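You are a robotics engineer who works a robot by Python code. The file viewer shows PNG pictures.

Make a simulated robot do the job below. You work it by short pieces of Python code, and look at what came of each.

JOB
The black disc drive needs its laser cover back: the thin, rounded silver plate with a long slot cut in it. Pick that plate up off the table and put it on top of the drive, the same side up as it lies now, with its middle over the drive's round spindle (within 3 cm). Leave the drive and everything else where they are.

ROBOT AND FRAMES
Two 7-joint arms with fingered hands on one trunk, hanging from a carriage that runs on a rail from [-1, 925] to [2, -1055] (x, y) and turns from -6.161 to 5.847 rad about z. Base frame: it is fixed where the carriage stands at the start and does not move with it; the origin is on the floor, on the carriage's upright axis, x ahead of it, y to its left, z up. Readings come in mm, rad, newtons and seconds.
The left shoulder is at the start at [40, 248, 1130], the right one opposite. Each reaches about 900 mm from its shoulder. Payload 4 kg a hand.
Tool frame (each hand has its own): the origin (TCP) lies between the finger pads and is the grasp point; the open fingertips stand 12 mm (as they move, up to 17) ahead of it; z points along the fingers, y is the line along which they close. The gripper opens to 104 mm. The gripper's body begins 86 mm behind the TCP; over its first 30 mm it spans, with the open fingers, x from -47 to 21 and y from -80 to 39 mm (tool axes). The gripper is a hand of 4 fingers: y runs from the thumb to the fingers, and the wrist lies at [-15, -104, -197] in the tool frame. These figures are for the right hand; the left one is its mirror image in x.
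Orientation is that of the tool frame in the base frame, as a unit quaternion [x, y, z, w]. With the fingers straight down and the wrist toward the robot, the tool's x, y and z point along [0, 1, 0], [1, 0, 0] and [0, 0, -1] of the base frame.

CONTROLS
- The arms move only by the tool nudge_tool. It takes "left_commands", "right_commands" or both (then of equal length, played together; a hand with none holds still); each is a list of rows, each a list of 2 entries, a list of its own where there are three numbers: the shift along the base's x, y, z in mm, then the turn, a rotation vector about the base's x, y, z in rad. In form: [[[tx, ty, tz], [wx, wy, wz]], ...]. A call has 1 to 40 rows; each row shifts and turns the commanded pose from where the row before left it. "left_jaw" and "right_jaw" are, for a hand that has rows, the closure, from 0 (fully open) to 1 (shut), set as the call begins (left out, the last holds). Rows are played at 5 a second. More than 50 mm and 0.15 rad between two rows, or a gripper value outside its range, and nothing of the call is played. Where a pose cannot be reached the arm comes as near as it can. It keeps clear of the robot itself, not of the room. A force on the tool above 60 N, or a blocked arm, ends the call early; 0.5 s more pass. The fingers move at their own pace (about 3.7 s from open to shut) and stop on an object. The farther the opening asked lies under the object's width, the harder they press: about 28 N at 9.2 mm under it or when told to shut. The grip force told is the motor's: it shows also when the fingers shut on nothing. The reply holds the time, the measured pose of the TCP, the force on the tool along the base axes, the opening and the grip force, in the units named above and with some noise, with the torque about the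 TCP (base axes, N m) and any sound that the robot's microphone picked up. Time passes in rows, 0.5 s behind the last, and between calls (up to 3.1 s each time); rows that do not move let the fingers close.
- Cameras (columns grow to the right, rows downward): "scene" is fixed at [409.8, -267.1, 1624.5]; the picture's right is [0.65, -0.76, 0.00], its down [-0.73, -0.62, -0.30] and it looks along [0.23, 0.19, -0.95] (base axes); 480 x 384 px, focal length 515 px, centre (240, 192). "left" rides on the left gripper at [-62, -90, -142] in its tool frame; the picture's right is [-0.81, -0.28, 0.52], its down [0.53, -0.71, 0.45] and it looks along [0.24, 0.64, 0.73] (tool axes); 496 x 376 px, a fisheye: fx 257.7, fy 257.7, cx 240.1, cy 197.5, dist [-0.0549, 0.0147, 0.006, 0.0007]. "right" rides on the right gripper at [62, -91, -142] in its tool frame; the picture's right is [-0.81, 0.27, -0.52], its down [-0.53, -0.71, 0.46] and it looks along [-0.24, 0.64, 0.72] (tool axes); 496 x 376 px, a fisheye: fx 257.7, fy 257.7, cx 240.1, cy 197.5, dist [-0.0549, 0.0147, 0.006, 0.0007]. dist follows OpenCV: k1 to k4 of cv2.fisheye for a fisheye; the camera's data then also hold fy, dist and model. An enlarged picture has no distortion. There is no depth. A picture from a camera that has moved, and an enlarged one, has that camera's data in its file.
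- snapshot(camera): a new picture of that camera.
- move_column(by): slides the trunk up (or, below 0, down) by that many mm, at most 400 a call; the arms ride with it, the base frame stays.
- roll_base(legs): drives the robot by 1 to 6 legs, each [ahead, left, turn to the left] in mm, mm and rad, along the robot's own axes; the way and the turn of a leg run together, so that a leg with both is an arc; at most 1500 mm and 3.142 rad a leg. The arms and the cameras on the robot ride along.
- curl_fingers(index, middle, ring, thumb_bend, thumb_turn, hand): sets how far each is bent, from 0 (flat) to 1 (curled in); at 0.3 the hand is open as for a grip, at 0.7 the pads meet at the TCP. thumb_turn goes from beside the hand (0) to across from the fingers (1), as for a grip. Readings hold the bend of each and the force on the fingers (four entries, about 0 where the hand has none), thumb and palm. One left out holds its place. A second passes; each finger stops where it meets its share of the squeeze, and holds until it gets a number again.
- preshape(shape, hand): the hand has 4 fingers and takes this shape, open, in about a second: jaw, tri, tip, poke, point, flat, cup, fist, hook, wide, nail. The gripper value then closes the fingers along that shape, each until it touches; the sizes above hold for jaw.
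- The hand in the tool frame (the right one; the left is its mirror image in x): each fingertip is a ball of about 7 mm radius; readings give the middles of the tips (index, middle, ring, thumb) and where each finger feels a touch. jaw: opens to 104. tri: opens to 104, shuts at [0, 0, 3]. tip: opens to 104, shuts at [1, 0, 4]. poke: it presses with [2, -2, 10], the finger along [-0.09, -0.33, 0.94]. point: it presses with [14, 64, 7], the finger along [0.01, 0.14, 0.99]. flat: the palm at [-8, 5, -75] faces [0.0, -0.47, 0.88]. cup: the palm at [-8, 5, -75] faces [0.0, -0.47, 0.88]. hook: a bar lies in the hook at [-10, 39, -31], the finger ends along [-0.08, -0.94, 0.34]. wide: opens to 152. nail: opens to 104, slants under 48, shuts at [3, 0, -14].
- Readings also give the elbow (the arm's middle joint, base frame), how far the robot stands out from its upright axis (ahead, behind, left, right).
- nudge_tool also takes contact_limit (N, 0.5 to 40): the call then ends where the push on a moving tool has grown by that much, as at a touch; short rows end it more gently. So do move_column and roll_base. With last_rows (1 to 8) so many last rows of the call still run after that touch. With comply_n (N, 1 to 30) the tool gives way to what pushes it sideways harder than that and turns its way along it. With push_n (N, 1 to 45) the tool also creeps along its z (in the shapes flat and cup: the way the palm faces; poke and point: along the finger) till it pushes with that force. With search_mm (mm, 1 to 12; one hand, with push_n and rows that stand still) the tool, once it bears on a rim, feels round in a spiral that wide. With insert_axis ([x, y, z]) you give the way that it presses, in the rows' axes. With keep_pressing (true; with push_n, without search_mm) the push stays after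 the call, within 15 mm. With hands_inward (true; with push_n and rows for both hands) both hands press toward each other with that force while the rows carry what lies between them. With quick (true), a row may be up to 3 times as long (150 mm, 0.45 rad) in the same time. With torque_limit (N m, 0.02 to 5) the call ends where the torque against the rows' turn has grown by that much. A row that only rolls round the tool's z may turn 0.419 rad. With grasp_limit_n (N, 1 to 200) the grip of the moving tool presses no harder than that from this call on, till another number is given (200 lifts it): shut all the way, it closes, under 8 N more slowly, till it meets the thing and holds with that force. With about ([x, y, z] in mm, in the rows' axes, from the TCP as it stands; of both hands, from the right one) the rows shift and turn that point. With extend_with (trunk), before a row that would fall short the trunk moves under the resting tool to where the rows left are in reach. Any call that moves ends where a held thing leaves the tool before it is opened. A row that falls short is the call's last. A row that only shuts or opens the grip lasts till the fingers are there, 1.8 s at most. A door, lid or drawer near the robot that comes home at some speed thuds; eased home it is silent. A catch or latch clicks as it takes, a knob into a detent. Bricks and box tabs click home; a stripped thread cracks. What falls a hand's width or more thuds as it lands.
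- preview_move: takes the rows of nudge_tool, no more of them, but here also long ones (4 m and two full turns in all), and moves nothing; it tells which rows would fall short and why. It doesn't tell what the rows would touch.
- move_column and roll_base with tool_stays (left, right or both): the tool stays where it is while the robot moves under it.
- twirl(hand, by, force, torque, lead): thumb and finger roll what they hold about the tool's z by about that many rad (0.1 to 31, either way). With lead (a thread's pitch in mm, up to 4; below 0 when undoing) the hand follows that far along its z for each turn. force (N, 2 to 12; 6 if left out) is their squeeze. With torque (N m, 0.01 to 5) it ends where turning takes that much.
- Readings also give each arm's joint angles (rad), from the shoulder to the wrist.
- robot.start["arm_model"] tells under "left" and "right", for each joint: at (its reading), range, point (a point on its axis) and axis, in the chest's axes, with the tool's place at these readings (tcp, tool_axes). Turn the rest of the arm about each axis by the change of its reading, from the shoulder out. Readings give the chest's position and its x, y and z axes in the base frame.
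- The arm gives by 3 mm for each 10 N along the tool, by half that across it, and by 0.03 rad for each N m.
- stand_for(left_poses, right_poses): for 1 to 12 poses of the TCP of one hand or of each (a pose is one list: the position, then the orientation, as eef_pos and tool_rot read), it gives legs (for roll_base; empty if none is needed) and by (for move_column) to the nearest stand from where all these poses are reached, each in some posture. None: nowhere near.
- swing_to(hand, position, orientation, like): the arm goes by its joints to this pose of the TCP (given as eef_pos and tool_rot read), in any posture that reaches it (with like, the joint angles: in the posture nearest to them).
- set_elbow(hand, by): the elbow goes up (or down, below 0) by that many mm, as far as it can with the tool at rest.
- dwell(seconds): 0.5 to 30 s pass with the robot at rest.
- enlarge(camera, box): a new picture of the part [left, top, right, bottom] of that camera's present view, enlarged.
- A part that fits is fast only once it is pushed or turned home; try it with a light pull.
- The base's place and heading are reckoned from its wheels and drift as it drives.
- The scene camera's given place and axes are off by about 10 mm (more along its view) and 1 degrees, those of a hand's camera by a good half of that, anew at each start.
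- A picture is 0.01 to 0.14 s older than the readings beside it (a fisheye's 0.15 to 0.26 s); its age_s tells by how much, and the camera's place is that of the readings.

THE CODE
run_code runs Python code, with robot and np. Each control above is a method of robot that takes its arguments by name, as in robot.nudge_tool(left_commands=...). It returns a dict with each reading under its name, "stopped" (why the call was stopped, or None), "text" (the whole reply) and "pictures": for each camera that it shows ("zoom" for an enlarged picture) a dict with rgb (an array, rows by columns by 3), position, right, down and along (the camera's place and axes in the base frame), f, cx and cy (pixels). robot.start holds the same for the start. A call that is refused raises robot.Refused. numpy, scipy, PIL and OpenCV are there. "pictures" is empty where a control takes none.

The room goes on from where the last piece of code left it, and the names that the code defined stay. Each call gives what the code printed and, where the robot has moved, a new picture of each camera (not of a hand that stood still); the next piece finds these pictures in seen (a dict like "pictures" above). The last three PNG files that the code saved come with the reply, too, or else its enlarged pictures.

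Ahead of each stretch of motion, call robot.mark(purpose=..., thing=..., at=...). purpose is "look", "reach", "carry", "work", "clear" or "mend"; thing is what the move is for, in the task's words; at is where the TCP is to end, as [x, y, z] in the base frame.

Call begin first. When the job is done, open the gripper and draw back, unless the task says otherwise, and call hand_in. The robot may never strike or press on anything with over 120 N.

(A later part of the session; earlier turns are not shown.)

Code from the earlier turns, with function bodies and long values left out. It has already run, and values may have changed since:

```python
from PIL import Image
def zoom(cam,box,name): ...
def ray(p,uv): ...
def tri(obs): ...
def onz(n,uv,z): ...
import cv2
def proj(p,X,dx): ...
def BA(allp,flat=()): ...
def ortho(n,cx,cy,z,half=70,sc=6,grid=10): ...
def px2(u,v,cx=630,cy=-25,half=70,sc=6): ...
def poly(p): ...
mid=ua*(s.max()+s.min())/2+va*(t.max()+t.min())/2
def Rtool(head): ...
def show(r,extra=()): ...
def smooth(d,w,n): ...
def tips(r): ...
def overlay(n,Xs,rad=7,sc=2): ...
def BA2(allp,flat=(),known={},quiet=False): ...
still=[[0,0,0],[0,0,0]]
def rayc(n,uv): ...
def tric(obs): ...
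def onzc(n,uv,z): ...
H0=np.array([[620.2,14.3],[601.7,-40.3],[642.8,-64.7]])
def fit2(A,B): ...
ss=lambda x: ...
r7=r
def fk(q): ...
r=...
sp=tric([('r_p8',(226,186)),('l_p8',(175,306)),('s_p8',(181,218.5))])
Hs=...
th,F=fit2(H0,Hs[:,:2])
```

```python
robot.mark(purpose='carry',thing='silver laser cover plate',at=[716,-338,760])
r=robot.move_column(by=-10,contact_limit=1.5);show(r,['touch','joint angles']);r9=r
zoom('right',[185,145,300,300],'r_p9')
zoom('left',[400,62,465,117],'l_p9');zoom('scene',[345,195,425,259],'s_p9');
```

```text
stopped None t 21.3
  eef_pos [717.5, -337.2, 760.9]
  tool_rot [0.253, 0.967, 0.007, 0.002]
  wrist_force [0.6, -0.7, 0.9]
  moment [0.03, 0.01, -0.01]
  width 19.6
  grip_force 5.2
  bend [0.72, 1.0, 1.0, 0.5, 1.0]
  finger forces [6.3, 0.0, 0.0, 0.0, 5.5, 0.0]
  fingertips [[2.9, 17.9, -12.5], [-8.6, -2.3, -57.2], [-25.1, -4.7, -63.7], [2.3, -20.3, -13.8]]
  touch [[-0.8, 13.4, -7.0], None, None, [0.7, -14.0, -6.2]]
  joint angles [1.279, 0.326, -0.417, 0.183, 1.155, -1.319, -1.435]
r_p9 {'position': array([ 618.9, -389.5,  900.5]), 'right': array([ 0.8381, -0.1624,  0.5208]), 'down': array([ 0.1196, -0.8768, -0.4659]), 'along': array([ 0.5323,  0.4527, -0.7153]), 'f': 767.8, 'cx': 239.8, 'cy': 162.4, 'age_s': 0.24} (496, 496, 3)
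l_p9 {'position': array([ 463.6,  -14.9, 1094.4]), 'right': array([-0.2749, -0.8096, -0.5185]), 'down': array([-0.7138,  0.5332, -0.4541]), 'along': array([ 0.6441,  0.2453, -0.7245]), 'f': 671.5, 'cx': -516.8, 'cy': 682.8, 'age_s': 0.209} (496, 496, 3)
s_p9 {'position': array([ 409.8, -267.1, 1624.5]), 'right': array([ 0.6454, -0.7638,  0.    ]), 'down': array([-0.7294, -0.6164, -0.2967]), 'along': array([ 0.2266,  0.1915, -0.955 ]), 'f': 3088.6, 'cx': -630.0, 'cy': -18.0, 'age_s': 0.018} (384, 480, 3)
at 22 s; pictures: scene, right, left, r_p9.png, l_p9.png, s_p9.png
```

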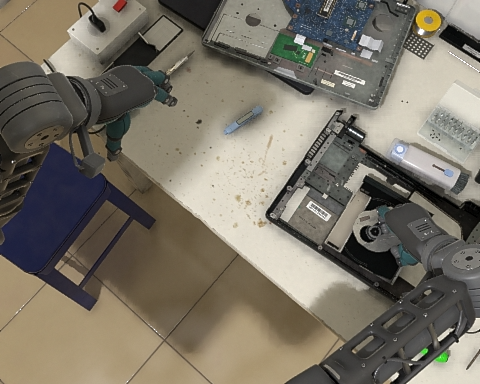

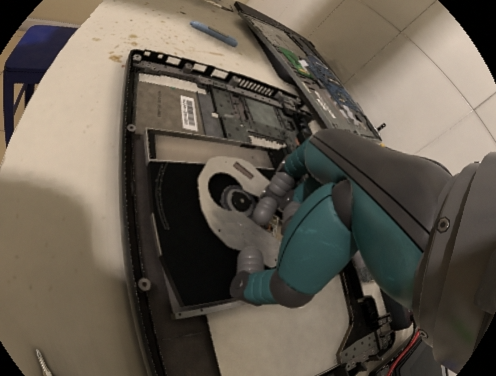

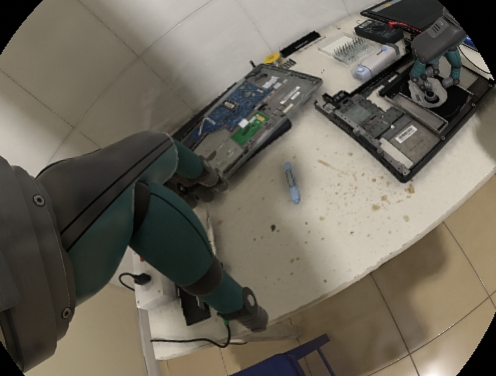

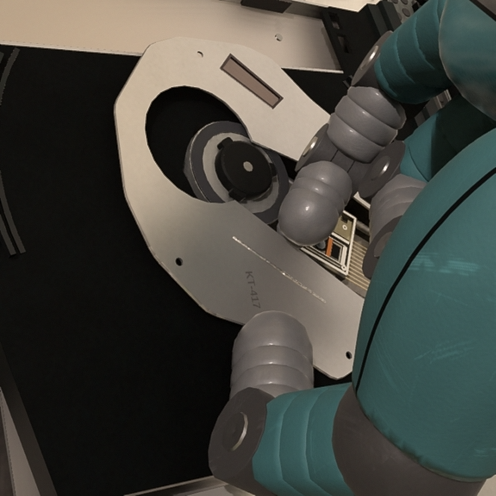

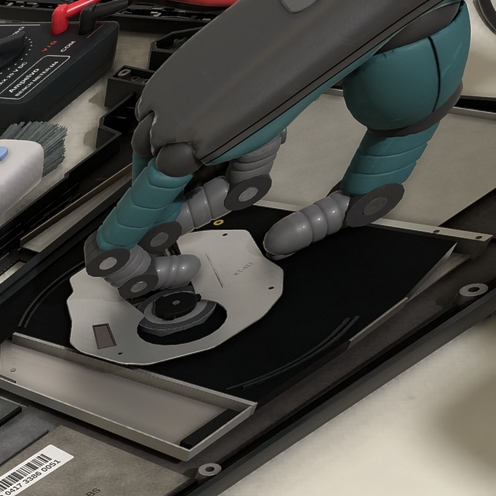

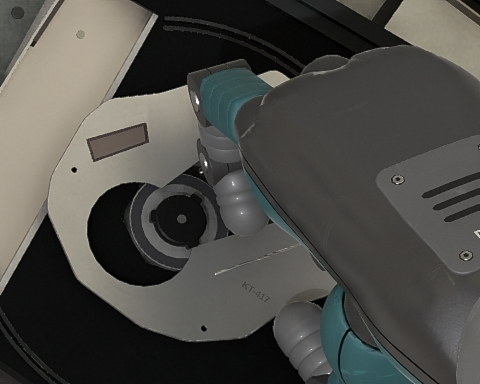

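```python
robot.mark(purpose='clear',thing='silver laser cover plate',at=[717,-338,761])
r=robot.nudge_tool(right_commands=[still]*3,right_jaw=1-33/104);show(r,['touch','joint angles']);r10=r
zoom('right',[185,145,300,300],'r_p10')
zoom('left',[400,62,465,117],'l_p10');zoom('scene',[345,195,425,259],'s_p10');
up=[[[0,0,6],[0,0,0]],[[0,0,12],[0,0,0]],[[-4,0,20],[0,0,0]],[[-14,-3,26],[0,0,0]],[[-26,-6,28],[0,0,0]],[[-32,-8,26],[0,0,0]],[[-28,-7,18],[0,0,0]],[[-14,-3,8],[0,0,0]]]
print(robot.preview_move(right_commands=up)['text'])
```

```text
stopped None t 23.0
  eef_pos [717.8, -339.2, 759.0]
  tool_rot [0.253, 0.967, 0.007, 0.002]
  wrist_force [0.2, 0.2, 0.1]
  moment [-0.01, -0.02, 0.01]
  width 33.5
  grip_force 0.1
  bend [0.69, 0.93, 0.95, 0.5, 1.0]
  finger forces [0.1, 0.1, 0.0, 0.0, 0.0, 0.1]
  fingertips [[1.8, 24.5, -13.8], [-9.1, -4.9, -47.1], [-25.3, -6.7, -55.7], [1.9, -25.0, -15.3]]
  touch None
  joint angles [1.278, 0.326, -0.419, 0.183, 1.155, -1.319, -1.433]
r_p10 {'position': array([ 618.5, -389.9,  900.1]), 'right': array([ 0.8384, -0.1619,  0.5205]), 'down': array([ 0.119 , -0.8775, -0.4647]), 'along': array([ 0.532 ,  0.4515, -0.7164]), 'f': 767.8, 'cx': 239.8, 'cy': 162.4, 'age_s': 0.216} (496, 496, 3)
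l_p10 {'position': array([ 463.5,  -14.8, 1094.3]), 'right': array([-0.2749, -0.8096, -0.5186]), 'down': array([-0.7138,  0.5332, -0.454 ]), 'along': array([ 0.6441,  0.2454, -0.7245]), 'f': 671.5, 'cx': -516.8, 'cy': 682.8, 'age_s': 0.225} (496, 496, 3)
s_p10 {'position': array([ 409.8, -267.1, 1624.5]), 'right': array([ 0.6454, -0.7638,  0.    ]), 'down': array([-0.7294, -0.6164, -0.2967]), 'along': array([ 0.2266,  0.1915, -0.955 ]), 'f': 3088.6, 'cx': -630.0, 'cy': -18.0, 'age_s': 0.05} (384, 480, 3)
every row is in reach
right fingertips at the last pose, as now bent (base frame): [[609.0, -345.0, 918.0], [605.0, -375.0, 950.0], [617.0, -385.0, 959.0], [585.0, -387.0, 918.0]]
at 23 s; pictures: scene, right, r_p10.png, l_p10.png, s_p10.png
```

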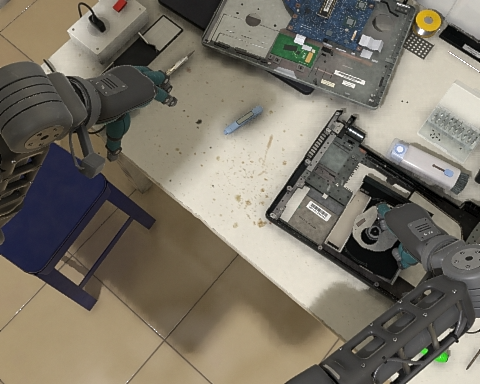

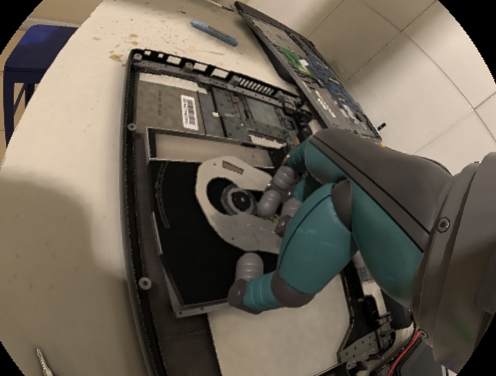

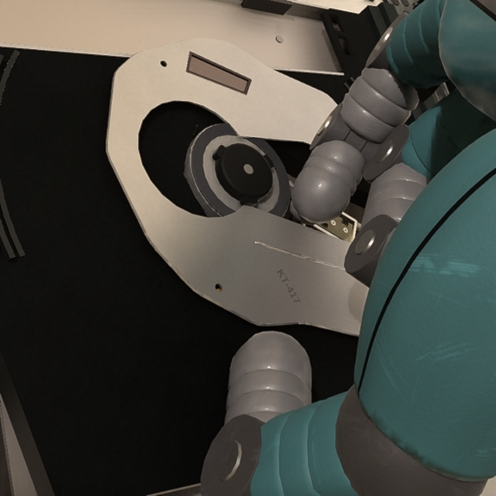

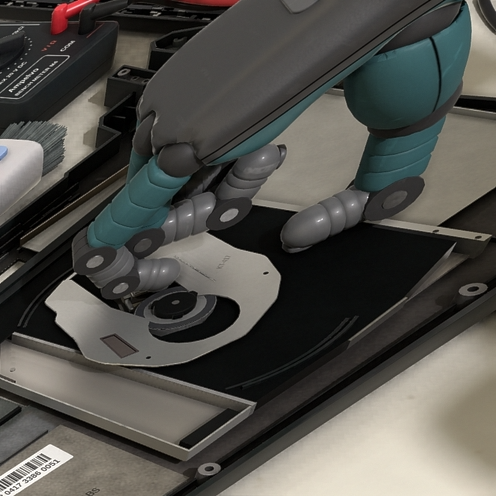

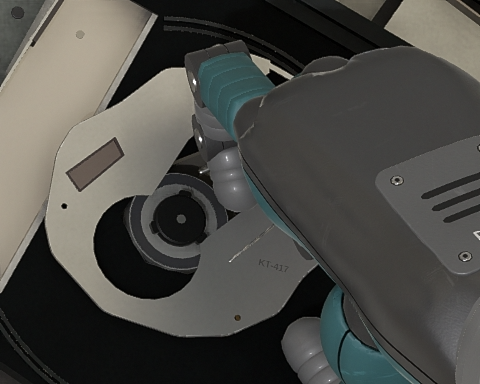

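```python
zoom('right',[245,190,290,232],'r_n')
zoom('left',[412,80,442,102],'l_n');zoom('scene',[365,212,400,240],'s_n')
H=np.array([tric([('r_p10',(163.5,64)),('l_p10',(148,357.5)),('s_p10',(64.5,206))]),tric([('r_p10',(218.5,287)),('l_p10',(266.5,273)),('s_p10',(237.5,318))])]);print(H)
sp=tric([('r_p10',(249,169)),('l_p10',(176.5,301.5)),('s_p10',(181,218.5))]);print(sp)
th,F=fit2(H0[:2],H[:,:2]);print(np.degrees(th),F(mid),F([620.3,-25.8]),F([660,-57.3]));print(tips(r10))
```

```text
r_n {'position': array([ 618.5, -389.9,  900.1]), 'right': array([ 0.8384, -0.1619,  0.5205]), 'down': array([ 0.119 , -0.8775, -0.4647]), 'along': array([ 0.532 ,  0.4515, -0.7164]), 'f': 1850.3, 'cx': 47.0, 'cy': 148.6, 'age_s': 0.216} (496, 496, 3)
l_n {'position': array([ 463.5,  -14.8, 1094.3]), 'right': array([-0.2749, -0.8096, -0.5186]), 'down': array([-0.7138,  0.5332, -0.454 ]), 'along': array([ 0.6441,  0.2454, -0.7245]), 'f': 1634.5, 'cx': -1425.2, 'cy': 1202.4, 'age_s': 0.225} (496, 496, 3)
s_n {'position': array([ 409.8, -267.1, 1624.5]), 'right': array([ 0.6454, -0.7638,  0.    ]), 'down': array([-0.7294, -0.6164, -0.2967]), 'along': array([ 0.2266,  0.1915, -0.955 ]), 'f': 7059.5, 'cx': -1714.3, 'cy': -274.3, 'age_s': 0.05} (384, 480, 3)
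[[ 693.4756773  -282.9972439   765.31562738]
 [ 698.86151376 -339.81468992  765.9029117 ]]
[ 711.15426457 -310.68282113  767.97579706]
24.132809504647067 [ 721.53410301 -311.48242505] [ 709.93472729 -319.26447291] [ 759.04382844 -331.77991074]
[[ 728.12569652 -317.13297239  773.15472656]
 [ 722.98518612 -348.51886081  806.0266167 ]
 [ 736.16418089 -358.12975306  814.60477776]
 [ 703.78774309 -360.25567207  773.93369781]]
at 23 s; pictures: r_n.png, l_n.png, s_n.png
```

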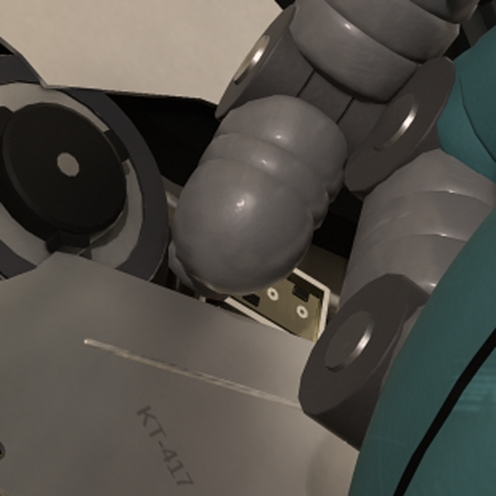

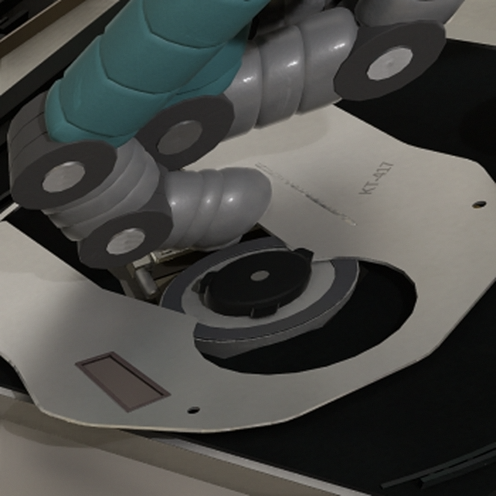

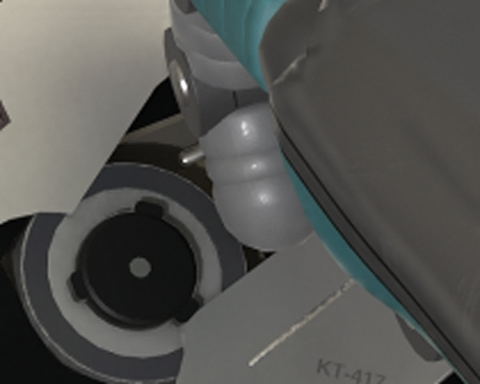

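```python
z3=[0,0,0]
a=[[[0.7,3,0],z3],[[0.2,1,3],z3],[[0,0,10],z3],[[-2,0,16],z3],[[-5,0,16],z3]]
b=[[[-14,-3,22],z3],[[-26,-6,26],z3],[[-32,-8,26],z3],[[-32,-8,22],z3],[[-26,-6,14],z3],[[-12,-3,6],z3]]
pv=robot.preview_move(right_commands=a+b)['text'];print(pv)
if pv.startswith('every'):
    end=np.array(r10['right_eef_pos'])+np.sum([x[0] for x in a+b],0)
    robot.mark(purpose='clear',thing='silver laser cover plate',at=[float(v) for v in end])
    r=robot.nudge_tool(right_commands=a);show(r,['touch','joint angles'])
    zoom('scene',[335,185,435,265],'s_p11');zoom('left',[400,62,465,117],'l_p11')
```

```text
every row is in reach
right fingertips at the last pose, as now bent (base frame): [[579.0, -348.0, 935.0], [575.0, -378.0, 967.0], [587.0, -388.0, 976.0], [555.0, -390.0, 935.0]]
stopped None t 24.7
  eef_pos [709.6, -335.4, 804.4]
  tool_rot [0.253, 0.967, 0.007, 0.002]
  wrist_force [-0.3, -0.2, 0.8]
  moment [0.02, 0.01, 0.01]
  width 33.6
  grip_force 0.1
  bend [0.69, 0.93, 0.95, 0.5, 1.0]
  finger forces [0.0, 0.1, 0.0, 0.0, 0.0, 0.1]
  fingertips [[1.8, 24.5, -13.8], [-9.1, -4.9, -47.1], [-24.7, -7.3, -55.0], [2.5, -24.1, -14.9]]
  touch None
  joint angles [1.138, 0.435, -0.428, 0.607, 1.183, -1.438, -1.197]
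s_p11 {'position': array([ 409.8, -267.1, 1624.5]), 'right': array([ 0.6454, -0.7638,  0.    ]), 'down': array([-0.7294, -0.6164, -0.2967]), 'along': array([ 0.2266,  0.1915, -0.955 ]), 'f': 2470.8, 'cx': -456.0, 'cy': 33.6, 'age_s': 0.029} (384, 480, 3)
l_p11 {'position': array([ 463.5,  -14.8, 1094.3]), 'right': array([-0.275 , -0.8096, -0.5185]), 'down': array([-0.7138,  0.5332, -0.454 ]), 'along': array([ 0.6441,  0.2453, -0.7246]), 'f': 671.5, 'cx': -516.8, 'cy': 682.8, 'age_s': 0.238} (496, 496, 3)
at 25 s; pictures: scene, right, s_p11.png, l_p11.png
```

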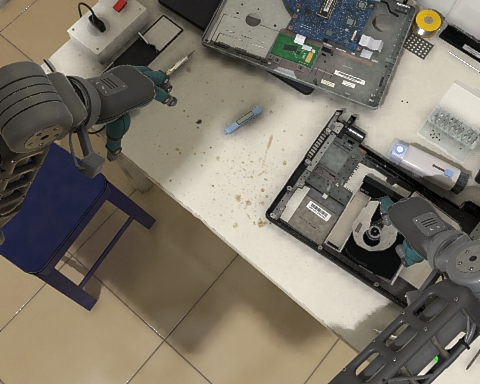

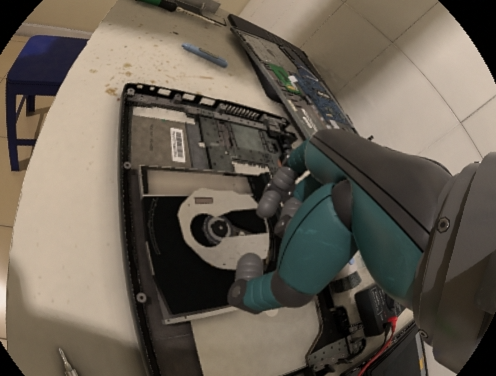

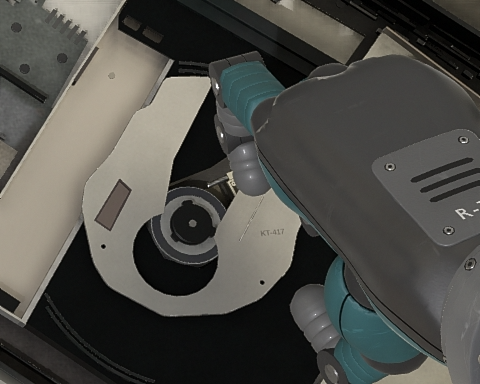

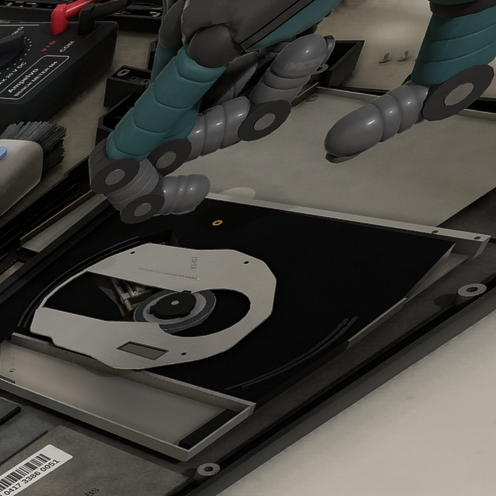

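```python
r=robot.nudge_tool(right_commands=b,right_jaw=0);show(r,['joint angles'])
zoom('scene',[335,185,435,265],'s_p12');zoom('left',[400,62,465,117],'l_p12');
```

```text
stopped None t 26.4
  eef_pos [568.9, -369.6, 921.6]
  tool_rot [0.253, 0.967, 0.006, 0.003]
  wrist_force [-0.3, -0.1, 0.5]
  moment [0.02, 0.0, 0.01]
  width 92.2
  grip_force 0.1
  bend [0.31, 0.93, 0.95, 0.34, 0.97]
  finger forces [0.0, 0.0, 0.0, 0.0, 0.0, 0.1]
  fingertips [[0.3, 57.9, 2.2], [-9.1, -4.9, -47.1], [-24.7, -7.3, -55.0], [-0.6, -59.1, 2.6]]
  joint angles [0.777, 0.806, -0.206, 1.496, 1.407, -1.702, -0.766]
s_p12 {'position': array([ 409.8, -267.1, 1624.5]), 'right': array([ 0.6454, -0.7638,  0.    ]), 'down': array([-0.7294, -0.6164, -0.2967]), 'along': array([ 0.2266,  0.1915, -0.955 ]), 'f': 2470.8, 'cx': -456.0, 'cy': 33.6, 'age_s': 0.028} (384, 480, 3)
l_p12 {'position': array([ 463.5,  -14.8, 1094.2]), 'right': array([-0.275 , -0.8096, -0.5185]), 'down': array([-0.7139,  0.5332, -0.454 ]), 'along': array([ 0.644 ,  0.2453, -0.7246]), 'f': 671.5, 'cx': -516.8, 'cy': 682.8, 'age_s': 0.21} (496, 496, 3)
at 27 s; pictures: scene, right, s_p12.png, l_p12.png
```

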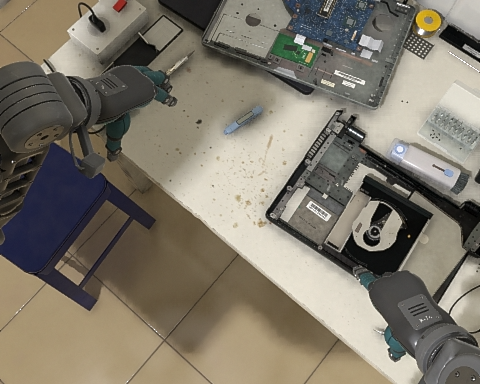

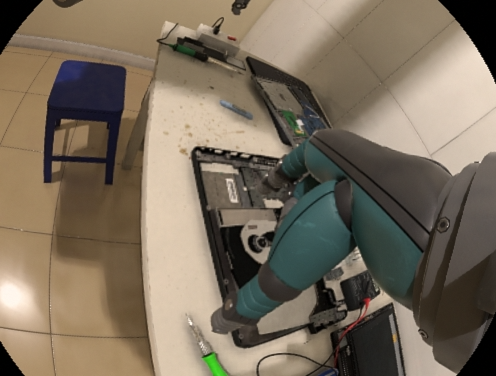

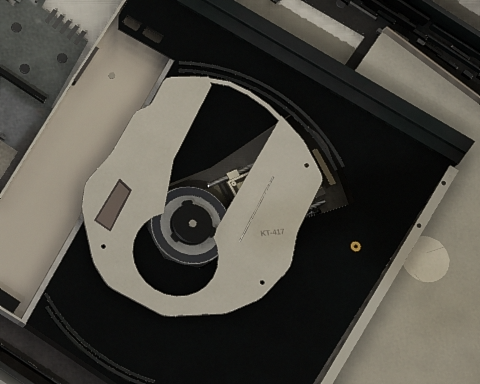

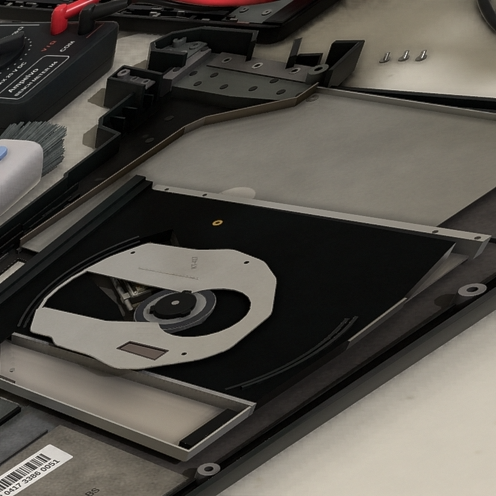

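```python
H=np.array([tric([('s_p12',(103.5,246.5)),('l_p12',(184,353.5))]),tric([('s_p12',(262,282.5)),('l_p12',(247,261))]),tric([('s_p12',(306.5,165.5)),('l_p12',(133,252))])]);print(H)
sp=tric([('s_p12',(193,223)),('l_p12',(176.5,301.5))]);print(sp)
th,F=fit2(H0,H[:,:2]);nn=np.cross(H[1]-H[0],H[2]-H[0]);nn/=np.linalg.norm(nn)
print('yaw',np.degrees(th),'mid',F(mid),'dist',np.linalg.norm(F(mid)-sp[:2]),'tilt',np.degrees(np.arccos(abs(nn[2]))))
a0=robot.start['pictures']['scene']['rgb'];a1=robot.snapshot(camera='scene')['pictures']['scene']['rgb']
Image.fromarray(np.hstack([a0,a1,np.clip(cv2.absdiff(a0,a1).astype(int)*2,0,255).astype('u1')])).save('diff.png')
```

```text
[[ 683.92226482 -291.00200378  765.98110995]
 [ 709.64896561 -341.55446925  766.87228755]
 [ 755.26071374 -328.94148256  765.93395449]]
[ 710.4573023  -310.20164736  768.64289587]
yaw 45.961879724155786 mid [ 720.08378575 -306.79097074] dist 10.21283009374422 tilt 1.6161684278229689
at 29 s; pictures: diff.png
```

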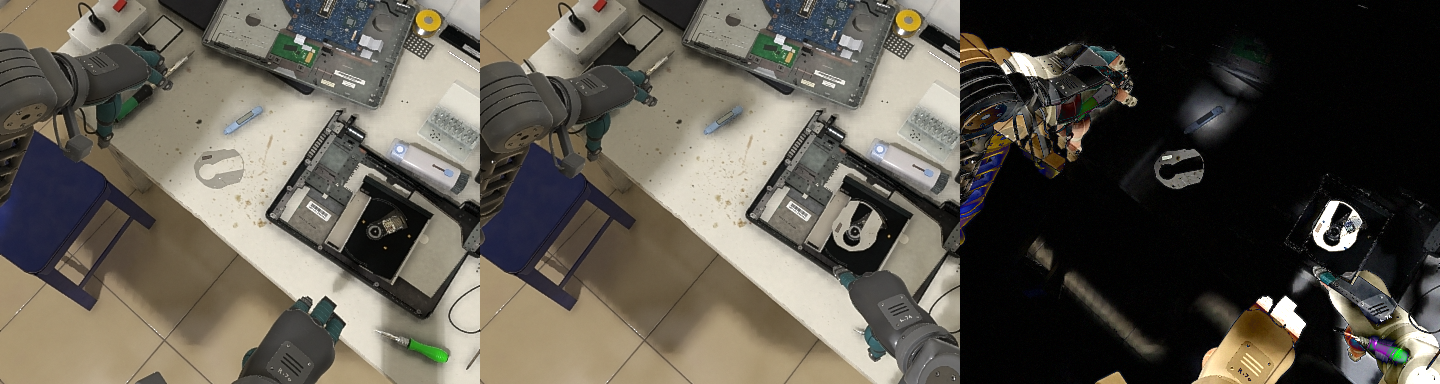

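Request:
hand_in()

```text
Handed in.
```

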